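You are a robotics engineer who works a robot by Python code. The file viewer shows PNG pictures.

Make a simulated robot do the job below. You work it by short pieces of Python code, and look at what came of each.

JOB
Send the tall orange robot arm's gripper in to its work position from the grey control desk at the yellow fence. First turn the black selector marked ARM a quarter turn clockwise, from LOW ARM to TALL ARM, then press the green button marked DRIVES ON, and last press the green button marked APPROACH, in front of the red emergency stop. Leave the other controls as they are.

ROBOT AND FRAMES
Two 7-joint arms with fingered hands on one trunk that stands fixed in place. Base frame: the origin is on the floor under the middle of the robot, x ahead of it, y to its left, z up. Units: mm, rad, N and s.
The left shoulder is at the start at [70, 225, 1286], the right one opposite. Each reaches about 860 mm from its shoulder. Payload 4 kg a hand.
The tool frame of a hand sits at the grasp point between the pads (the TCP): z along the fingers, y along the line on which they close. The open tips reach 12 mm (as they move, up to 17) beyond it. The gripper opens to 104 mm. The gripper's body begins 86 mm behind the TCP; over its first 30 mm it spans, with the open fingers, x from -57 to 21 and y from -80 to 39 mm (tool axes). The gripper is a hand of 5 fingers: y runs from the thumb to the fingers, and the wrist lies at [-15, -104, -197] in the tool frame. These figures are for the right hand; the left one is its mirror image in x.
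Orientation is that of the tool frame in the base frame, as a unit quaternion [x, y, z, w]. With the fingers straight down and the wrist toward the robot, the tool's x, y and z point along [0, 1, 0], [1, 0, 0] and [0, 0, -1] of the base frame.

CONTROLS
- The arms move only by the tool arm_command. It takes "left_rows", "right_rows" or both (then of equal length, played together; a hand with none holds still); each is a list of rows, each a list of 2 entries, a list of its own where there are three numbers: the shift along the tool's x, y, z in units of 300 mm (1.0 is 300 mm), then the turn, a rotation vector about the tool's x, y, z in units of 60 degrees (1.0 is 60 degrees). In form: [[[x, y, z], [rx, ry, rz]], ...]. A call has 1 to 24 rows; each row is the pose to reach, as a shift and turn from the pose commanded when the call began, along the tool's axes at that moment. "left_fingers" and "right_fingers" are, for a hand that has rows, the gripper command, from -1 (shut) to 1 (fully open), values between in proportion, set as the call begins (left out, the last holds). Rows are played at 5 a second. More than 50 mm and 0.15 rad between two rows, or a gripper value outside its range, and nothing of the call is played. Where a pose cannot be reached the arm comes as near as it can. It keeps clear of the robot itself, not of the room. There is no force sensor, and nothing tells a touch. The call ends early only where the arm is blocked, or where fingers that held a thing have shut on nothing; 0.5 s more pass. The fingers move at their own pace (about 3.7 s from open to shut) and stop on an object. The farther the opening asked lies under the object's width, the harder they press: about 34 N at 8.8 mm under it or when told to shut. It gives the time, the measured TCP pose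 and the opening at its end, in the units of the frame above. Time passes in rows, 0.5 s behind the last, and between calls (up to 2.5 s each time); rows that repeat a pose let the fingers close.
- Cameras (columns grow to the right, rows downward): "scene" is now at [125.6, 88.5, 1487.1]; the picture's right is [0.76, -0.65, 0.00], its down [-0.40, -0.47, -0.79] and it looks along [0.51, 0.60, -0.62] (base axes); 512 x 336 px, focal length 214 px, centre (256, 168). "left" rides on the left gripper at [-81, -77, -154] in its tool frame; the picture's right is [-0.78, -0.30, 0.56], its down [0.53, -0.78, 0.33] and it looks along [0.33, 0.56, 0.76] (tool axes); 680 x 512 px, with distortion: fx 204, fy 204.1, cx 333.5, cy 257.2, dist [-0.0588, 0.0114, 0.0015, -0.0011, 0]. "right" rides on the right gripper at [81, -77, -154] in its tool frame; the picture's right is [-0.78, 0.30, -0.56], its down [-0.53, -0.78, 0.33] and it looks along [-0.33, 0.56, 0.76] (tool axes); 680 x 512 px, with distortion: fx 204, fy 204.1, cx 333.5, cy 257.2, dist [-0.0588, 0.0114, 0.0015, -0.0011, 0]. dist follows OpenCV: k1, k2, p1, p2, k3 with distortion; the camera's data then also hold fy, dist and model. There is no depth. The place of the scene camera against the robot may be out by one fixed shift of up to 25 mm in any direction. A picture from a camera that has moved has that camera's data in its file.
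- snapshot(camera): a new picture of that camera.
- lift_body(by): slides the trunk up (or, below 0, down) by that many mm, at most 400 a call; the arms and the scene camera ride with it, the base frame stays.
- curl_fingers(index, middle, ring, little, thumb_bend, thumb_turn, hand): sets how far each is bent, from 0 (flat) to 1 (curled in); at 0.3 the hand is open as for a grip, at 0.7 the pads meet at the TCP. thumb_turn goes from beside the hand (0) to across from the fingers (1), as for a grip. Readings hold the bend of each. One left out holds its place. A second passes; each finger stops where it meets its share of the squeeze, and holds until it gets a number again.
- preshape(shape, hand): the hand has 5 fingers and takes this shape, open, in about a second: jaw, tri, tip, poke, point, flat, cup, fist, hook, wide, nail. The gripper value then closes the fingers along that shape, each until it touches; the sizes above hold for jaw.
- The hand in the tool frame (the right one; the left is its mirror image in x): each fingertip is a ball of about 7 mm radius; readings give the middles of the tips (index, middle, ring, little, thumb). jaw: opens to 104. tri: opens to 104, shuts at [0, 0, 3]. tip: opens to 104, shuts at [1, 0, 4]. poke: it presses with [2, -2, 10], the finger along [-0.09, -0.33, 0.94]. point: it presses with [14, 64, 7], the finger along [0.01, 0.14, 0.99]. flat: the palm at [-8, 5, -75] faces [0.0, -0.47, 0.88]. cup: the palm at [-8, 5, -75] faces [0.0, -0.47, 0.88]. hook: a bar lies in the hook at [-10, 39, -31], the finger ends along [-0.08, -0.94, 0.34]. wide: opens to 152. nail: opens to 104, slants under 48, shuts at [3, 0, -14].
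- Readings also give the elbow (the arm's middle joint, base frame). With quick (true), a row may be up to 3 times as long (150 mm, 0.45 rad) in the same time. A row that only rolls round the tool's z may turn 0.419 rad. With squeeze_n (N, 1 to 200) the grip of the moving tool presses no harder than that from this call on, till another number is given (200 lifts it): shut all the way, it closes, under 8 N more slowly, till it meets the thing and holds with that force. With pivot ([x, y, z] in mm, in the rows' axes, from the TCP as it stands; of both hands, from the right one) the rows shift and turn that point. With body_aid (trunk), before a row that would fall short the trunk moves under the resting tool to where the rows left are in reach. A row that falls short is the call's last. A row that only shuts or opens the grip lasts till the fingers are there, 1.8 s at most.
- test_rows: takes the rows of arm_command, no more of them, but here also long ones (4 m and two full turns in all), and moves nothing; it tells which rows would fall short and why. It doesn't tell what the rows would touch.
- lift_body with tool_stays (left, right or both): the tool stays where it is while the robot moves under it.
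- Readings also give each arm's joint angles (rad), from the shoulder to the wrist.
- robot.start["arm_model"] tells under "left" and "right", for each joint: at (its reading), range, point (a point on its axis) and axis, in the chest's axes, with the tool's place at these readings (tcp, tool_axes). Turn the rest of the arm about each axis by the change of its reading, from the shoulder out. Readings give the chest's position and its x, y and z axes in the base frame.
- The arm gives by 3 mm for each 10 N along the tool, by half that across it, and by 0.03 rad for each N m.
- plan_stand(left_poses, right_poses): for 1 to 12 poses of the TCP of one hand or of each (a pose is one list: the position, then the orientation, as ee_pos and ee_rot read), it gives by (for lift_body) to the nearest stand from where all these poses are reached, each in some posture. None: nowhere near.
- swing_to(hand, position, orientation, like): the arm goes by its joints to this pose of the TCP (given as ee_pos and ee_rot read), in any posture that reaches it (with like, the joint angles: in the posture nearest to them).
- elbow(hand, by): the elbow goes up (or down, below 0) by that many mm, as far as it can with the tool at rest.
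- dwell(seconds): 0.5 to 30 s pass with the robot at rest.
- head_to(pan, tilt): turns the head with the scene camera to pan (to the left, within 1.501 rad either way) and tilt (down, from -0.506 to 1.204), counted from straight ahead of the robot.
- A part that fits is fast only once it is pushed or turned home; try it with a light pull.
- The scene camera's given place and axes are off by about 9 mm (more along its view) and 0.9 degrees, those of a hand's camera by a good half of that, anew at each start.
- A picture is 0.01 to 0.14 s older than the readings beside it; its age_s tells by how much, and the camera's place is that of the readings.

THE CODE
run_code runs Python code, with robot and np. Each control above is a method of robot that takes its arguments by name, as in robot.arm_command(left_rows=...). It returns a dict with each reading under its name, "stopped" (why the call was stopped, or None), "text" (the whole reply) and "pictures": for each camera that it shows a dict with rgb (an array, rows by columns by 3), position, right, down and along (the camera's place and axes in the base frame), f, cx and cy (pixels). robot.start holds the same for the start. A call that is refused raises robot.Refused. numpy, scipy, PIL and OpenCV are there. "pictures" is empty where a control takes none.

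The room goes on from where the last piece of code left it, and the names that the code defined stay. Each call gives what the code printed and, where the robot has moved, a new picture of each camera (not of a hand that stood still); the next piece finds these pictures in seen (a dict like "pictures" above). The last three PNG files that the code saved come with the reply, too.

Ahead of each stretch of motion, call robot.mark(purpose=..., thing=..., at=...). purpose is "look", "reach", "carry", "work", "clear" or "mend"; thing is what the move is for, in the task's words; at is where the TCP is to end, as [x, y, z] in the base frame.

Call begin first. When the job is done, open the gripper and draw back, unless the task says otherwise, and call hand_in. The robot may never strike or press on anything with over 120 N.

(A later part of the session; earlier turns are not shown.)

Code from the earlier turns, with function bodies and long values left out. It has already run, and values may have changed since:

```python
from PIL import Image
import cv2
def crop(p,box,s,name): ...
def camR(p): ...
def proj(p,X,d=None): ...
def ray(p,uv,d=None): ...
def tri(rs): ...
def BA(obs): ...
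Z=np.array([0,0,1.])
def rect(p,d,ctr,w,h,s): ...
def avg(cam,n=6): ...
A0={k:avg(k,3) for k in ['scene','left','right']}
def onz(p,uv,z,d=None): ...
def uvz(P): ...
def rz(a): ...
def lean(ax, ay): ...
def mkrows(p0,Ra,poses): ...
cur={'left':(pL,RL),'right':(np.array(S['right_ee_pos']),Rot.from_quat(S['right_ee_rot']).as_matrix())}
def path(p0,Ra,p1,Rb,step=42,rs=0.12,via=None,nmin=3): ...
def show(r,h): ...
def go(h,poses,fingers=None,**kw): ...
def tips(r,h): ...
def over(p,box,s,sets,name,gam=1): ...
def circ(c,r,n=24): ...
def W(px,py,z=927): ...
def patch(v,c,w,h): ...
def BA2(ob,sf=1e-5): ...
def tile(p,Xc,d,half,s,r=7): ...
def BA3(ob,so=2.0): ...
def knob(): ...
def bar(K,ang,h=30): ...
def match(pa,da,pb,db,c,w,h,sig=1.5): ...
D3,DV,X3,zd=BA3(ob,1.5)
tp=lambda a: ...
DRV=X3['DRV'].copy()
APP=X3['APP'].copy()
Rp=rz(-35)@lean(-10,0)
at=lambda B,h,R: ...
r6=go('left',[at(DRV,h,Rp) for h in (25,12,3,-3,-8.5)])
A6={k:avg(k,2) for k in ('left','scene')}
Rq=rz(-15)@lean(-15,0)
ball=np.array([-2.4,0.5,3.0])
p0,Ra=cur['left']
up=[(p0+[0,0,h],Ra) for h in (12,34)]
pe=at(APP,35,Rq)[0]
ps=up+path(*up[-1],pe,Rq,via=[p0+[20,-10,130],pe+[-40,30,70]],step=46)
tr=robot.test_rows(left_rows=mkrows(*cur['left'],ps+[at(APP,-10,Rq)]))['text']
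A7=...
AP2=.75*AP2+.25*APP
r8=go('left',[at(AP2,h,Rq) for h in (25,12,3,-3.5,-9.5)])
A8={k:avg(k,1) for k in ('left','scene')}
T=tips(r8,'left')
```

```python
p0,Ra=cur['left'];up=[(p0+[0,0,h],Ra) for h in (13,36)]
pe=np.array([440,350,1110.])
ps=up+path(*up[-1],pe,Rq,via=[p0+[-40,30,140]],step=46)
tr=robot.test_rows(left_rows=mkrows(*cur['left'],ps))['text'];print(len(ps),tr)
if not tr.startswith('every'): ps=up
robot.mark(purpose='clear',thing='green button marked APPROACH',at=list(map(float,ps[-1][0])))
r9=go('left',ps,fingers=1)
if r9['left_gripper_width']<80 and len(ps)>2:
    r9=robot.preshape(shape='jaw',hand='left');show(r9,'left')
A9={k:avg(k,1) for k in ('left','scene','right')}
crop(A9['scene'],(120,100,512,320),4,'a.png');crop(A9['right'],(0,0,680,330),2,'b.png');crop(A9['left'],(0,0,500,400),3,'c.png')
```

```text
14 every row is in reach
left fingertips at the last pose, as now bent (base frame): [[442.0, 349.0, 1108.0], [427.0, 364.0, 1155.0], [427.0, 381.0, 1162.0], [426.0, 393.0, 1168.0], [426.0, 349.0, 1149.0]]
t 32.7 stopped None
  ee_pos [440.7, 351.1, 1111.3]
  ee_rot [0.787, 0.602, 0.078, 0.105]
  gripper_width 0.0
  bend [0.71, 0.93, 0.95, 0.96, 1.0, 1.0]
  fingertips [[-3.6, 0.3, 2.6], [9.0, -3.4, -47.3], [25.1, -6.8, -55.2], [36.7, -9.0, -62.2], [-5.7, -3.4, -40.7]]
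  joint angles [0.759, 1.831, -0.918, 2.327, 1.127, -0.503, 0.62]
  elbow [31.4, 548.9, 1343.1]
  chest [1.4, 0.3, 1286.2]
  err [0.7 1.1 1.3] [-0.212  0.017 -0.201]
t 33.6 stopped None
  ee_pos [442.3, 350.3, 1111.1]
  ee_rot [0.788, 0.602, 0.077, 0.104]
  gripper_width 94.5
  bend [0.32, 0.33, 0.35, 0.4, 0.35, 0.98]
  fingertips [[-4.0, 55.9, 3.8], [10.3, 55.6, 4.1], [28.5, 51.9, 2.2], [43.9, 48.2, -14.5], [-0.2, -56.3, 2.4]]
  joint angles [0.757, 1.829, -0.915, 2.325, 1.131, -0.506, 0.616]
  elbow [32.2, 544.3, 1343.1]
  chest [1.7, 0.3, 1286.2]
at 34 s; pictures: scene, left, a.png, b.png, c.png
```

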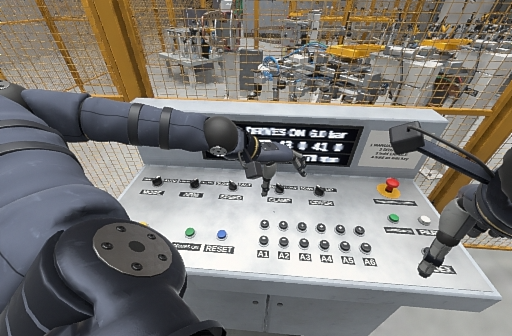

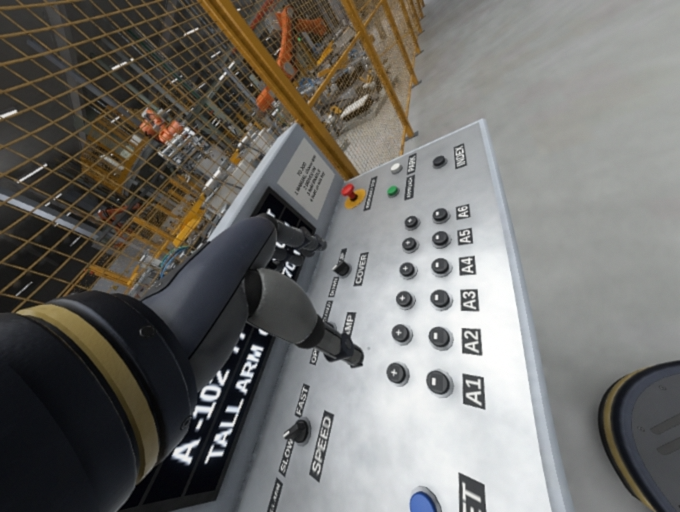

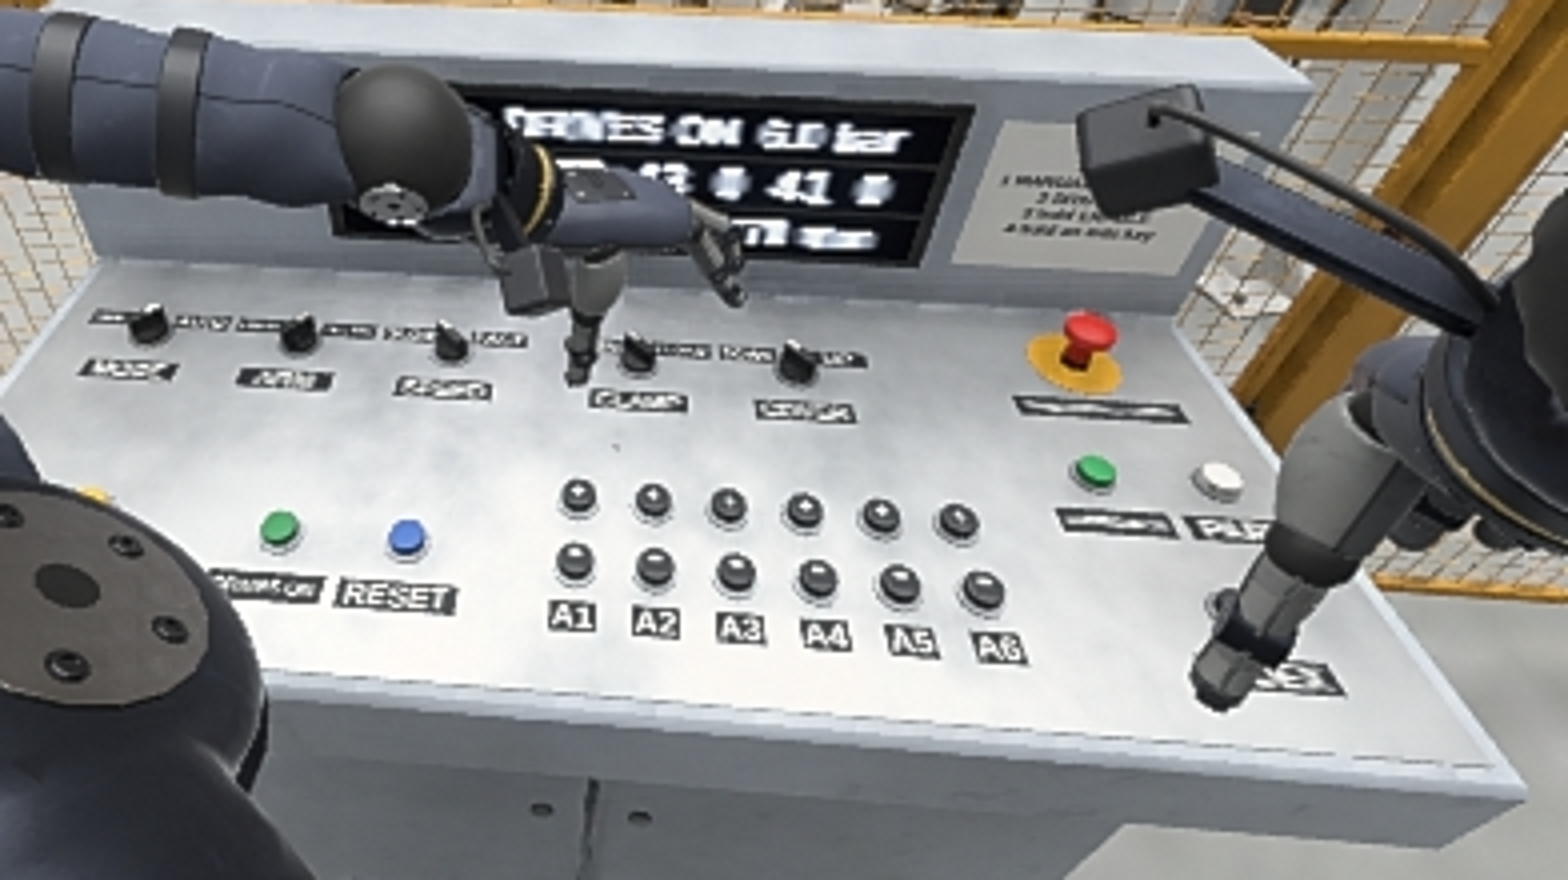

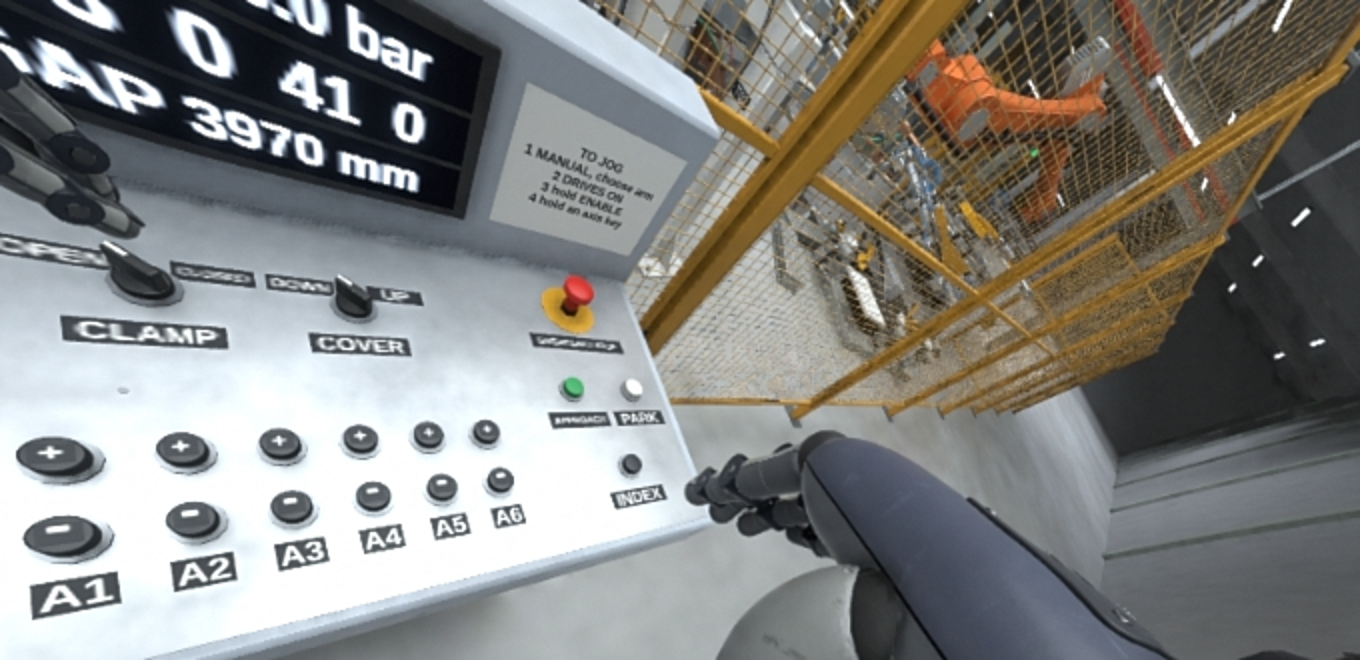

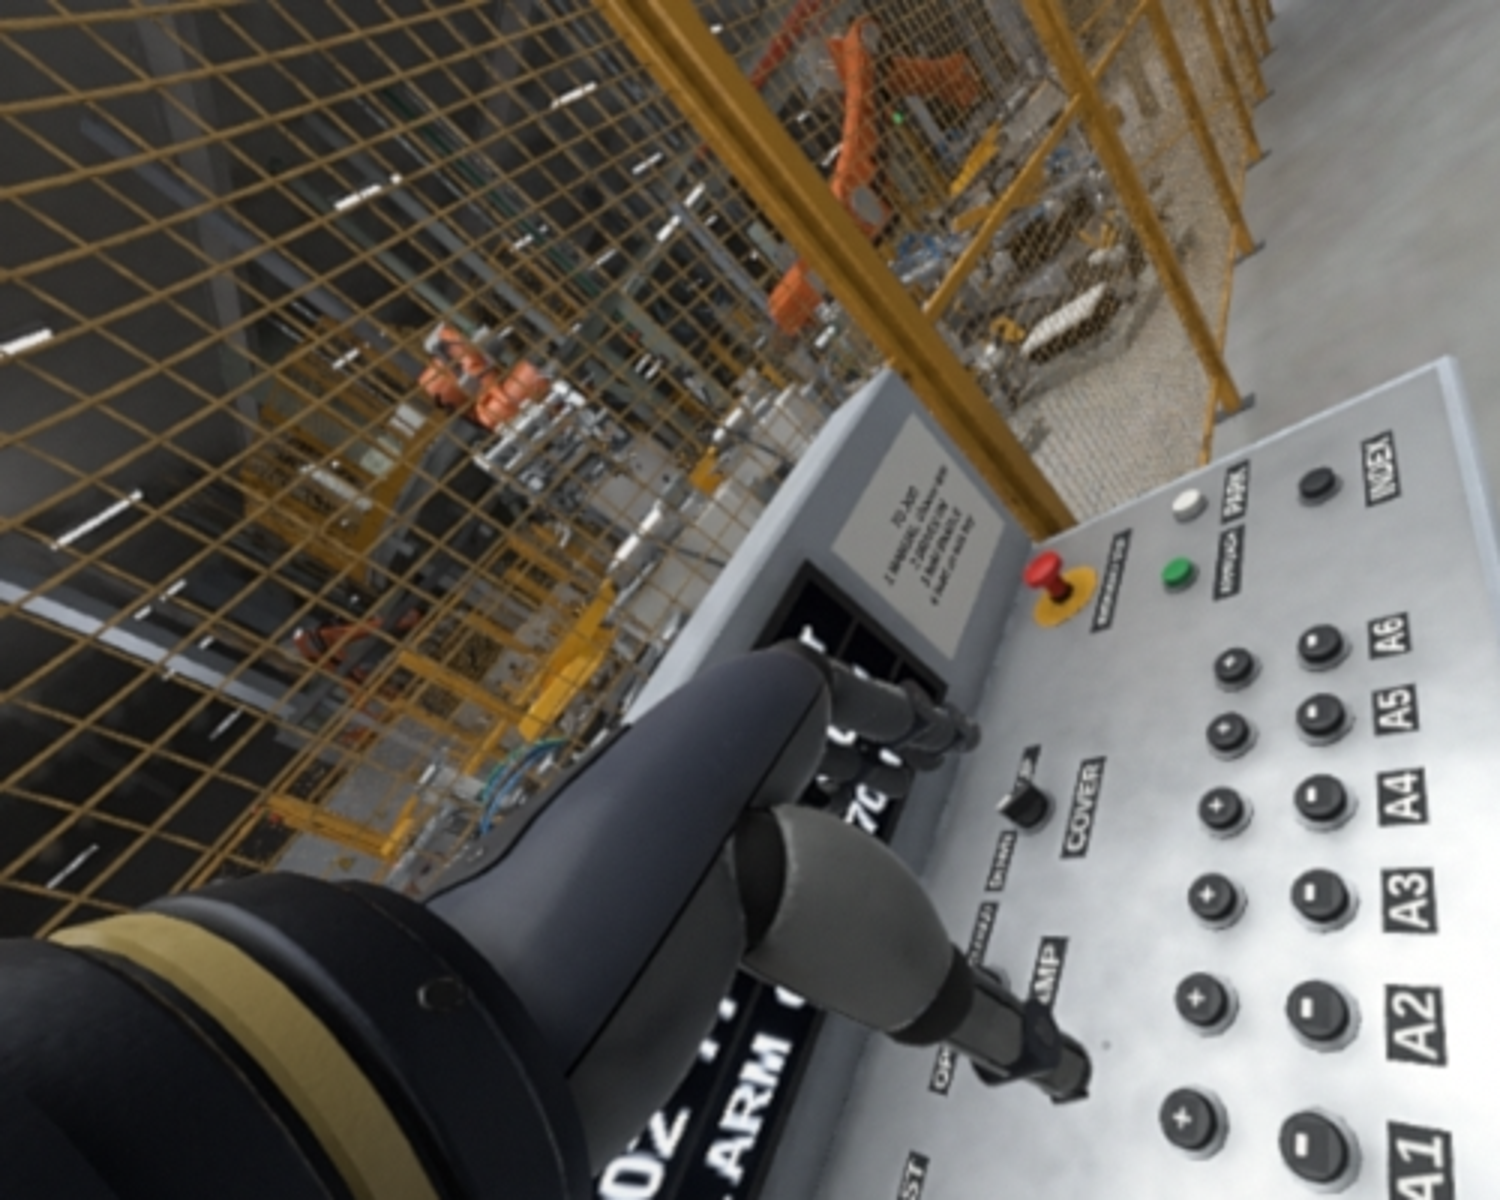

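```python
A10={k:avg(k,6) for k in ('left','right')}
def virt(p,d,uv,f,w,h):
    c,v=ray(p,uv,d);a=v*[1,1,0];a/=np.linalg.norm(a);rt=np.cross(a,Z);t=v[2]/(v@a)
    x,y=np.meshgrid((np.arange(w)-w/2)/f,(h/2-np.arange(h))/f+t)
    q=proj(p,c+1000*(a+x.reshape(-1,1)*rt+y.reshape(-1,1)*Z),d).astype(np.float32);print(v)
    return cv2.remap(p['rgb'],q[:,0].reshape(x.shape),q[:,1].reshape(x.shape),cv2.INTER_LANCZOS4)
Image.fromarray(virt(A10['left'],D3['left'],(180,145),1500,1300,1000)).save('a.png')
crop(A10['right'],(0,0,380,200),3,'b.png')
rr=robot.snapshot(camera='scene');print({k:v for k,v in rr.items() if k!='pictures'})
print(A8['scene']['age_s'],r8['text'][:300])
```

```text
[0.969 0.208 0.133]
{'stopped': None, 'text': 'taken', 'taken': ''}
0.026 time_s: 26.0
left_ee_pos: [770.9, 137.6, 919.7]
left_ee_rot: [0.787, 0.602, 0.079, 0.109]
left_gripper_width: 0.0
left_shape: poke
left_bend: [0.71, 0.93, 0.95, 0.96, 1.0, 1.0]
left_fingertips: [[-2.3, -0.7, 2.5], [9.0, -3.4, -47.3], [25.1, -6.8, -55.2], [36.7, -9.0, -62.2], [-5.7, -3.4, -40.7]]
lef
at 34 s; pictures: a.png, b.png
```

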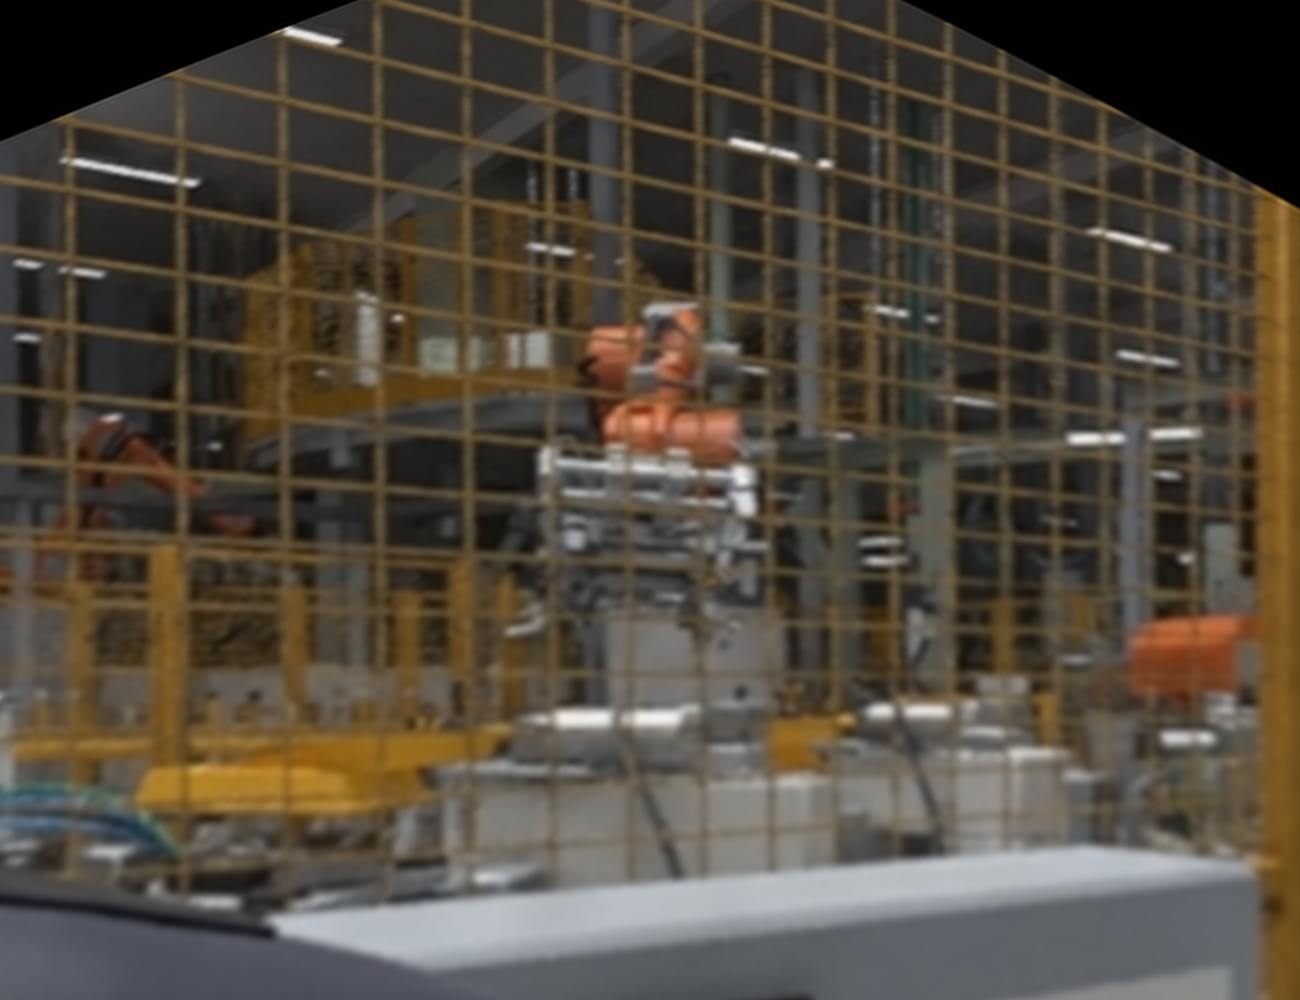

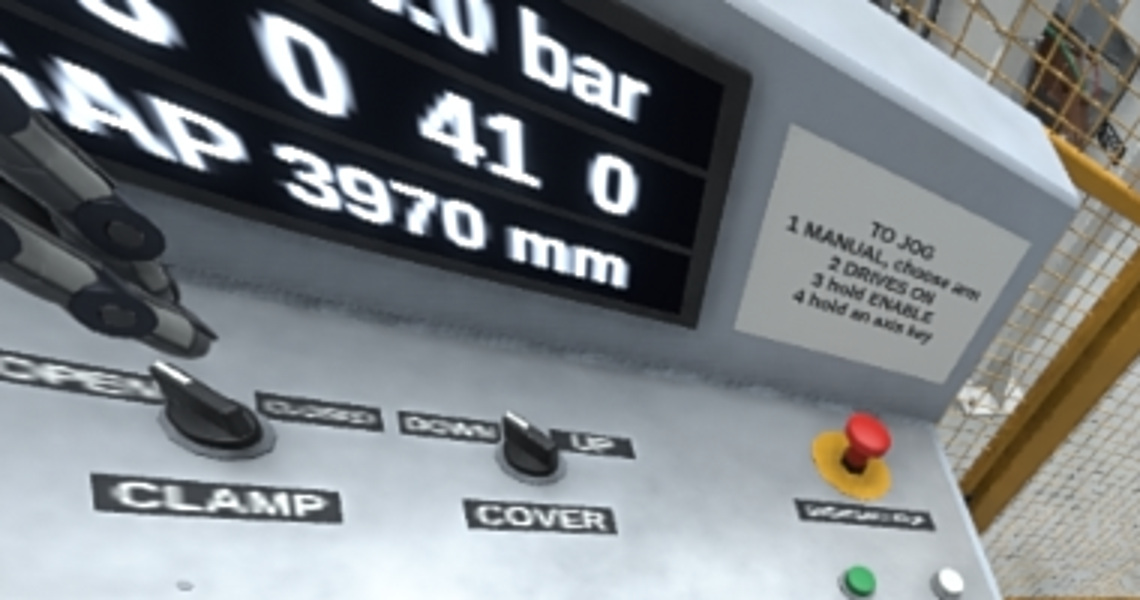

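```python
robot.mark(purpose='look',thing="tall orange robot arm's gripper",at=list(map(float,cur['left'][0])))
r=robot.dwell(seconds=4);print(r['time_s'],r['left_gripper_width'])
A11={k:avg(k,3) for k in ('left','right')}
def virt2(p,d,v,f,w,h):
    c=ray(p,(300,200),d)[0];v=np.array(v);a=v*[1,1,0];a/=np.linalg.norm(a);rt=np.cross(a,Z);t=v[2]/(v@a)
    x,y=np.meshgrid((np.arange(w)-w/2)/f,(h/2-np.arange(h))/f+t)
    q=proj(p,c+1000*(a+x.reshape(-1,1)*rt+y.reshape(-1,1)*Z),d).astype(np.float32)
    return cv2.remap(p['rgb'],q[:,0].reshape(x.shape),q[:,1].reshape(x.shape),cv2.INTER_LANCZOS4)
ims=[virt2(p['left'],D3['left'],[.98,.15,.15],800,760,600) for p in (A0,A7,A8,A11)]
Image.fromarray(np.vstack([np.hstack(ims[:2]),np.hstack(ims[2:])])).save('a.png')
crop(A11['right'],(0,0,380,200),3,'b.png')
```

```text
37.8 103.0
at 38 s; pictures: scene, a.png, b.png
```

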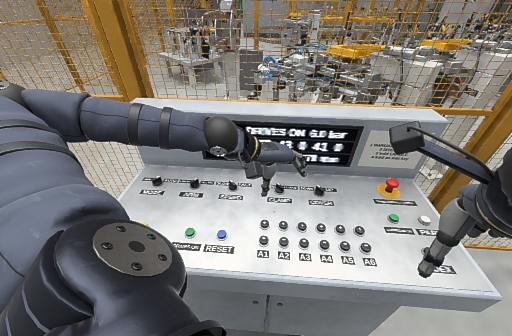

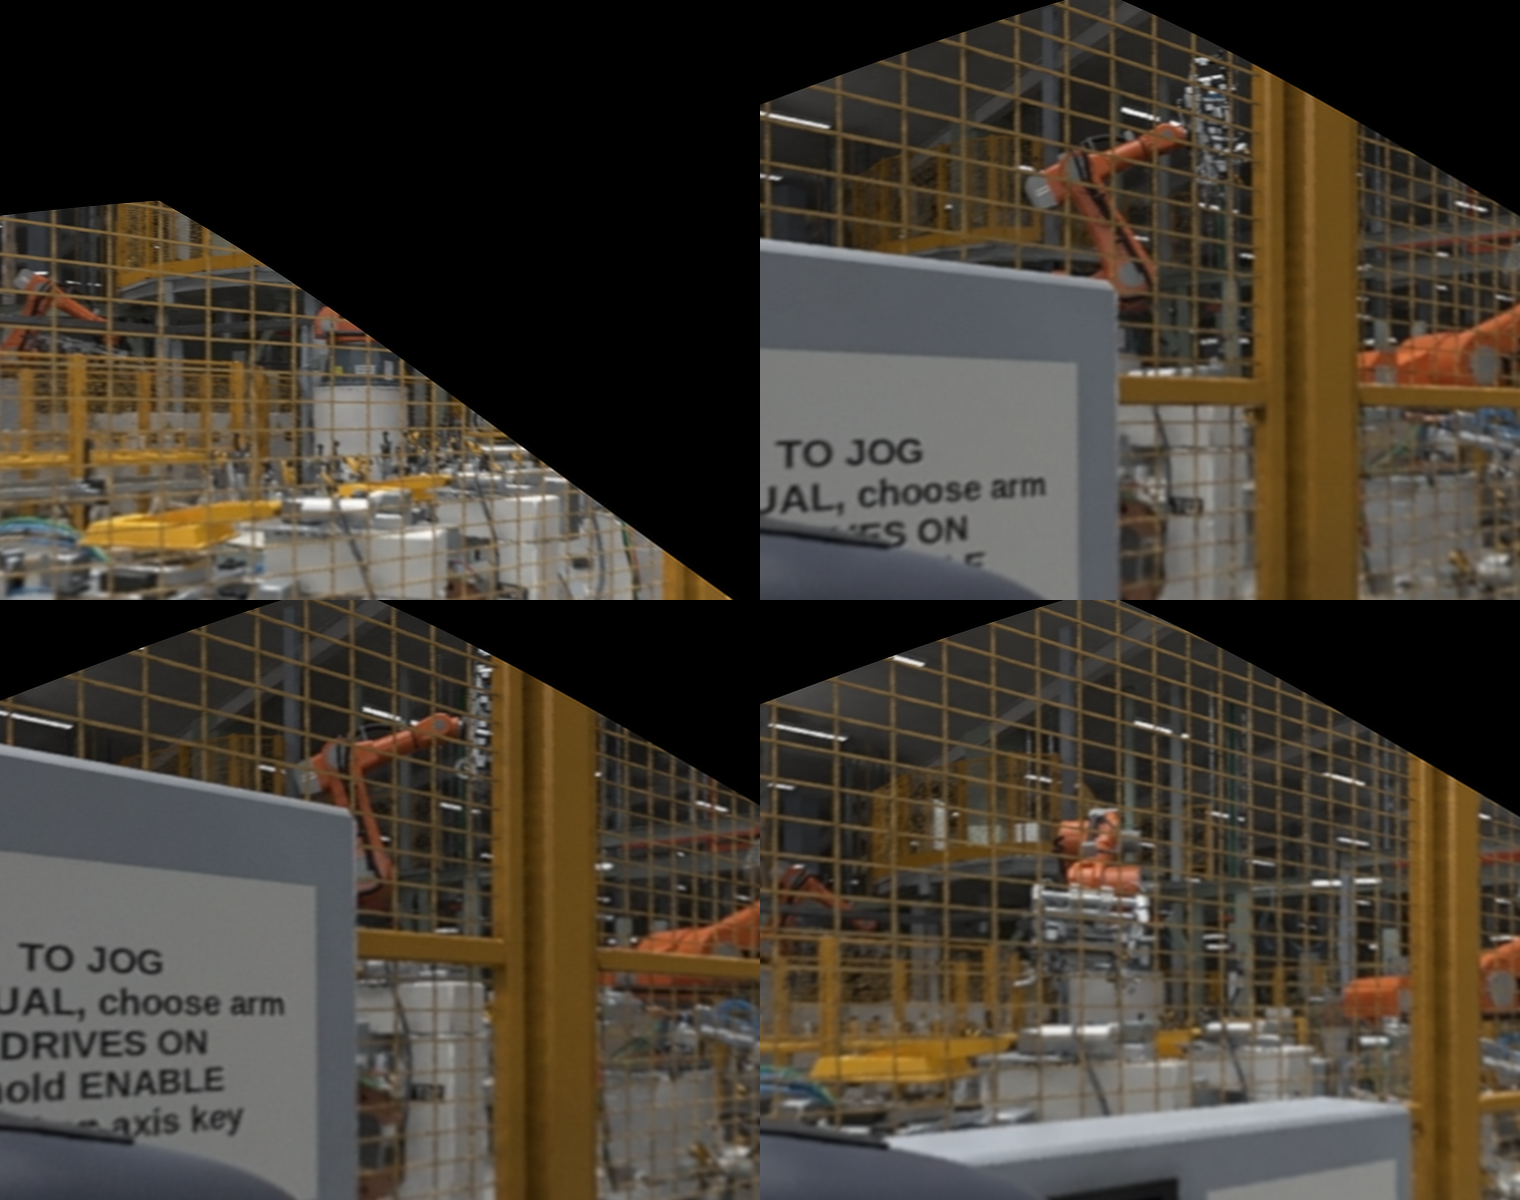

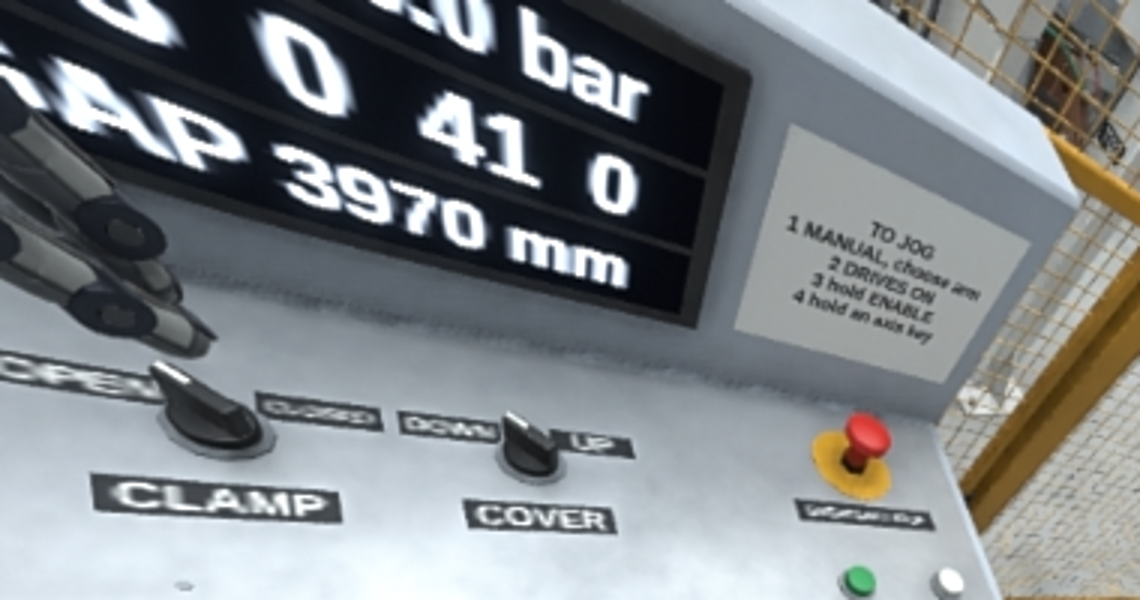

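Request:
hand_in()

```text
Handed in.
```

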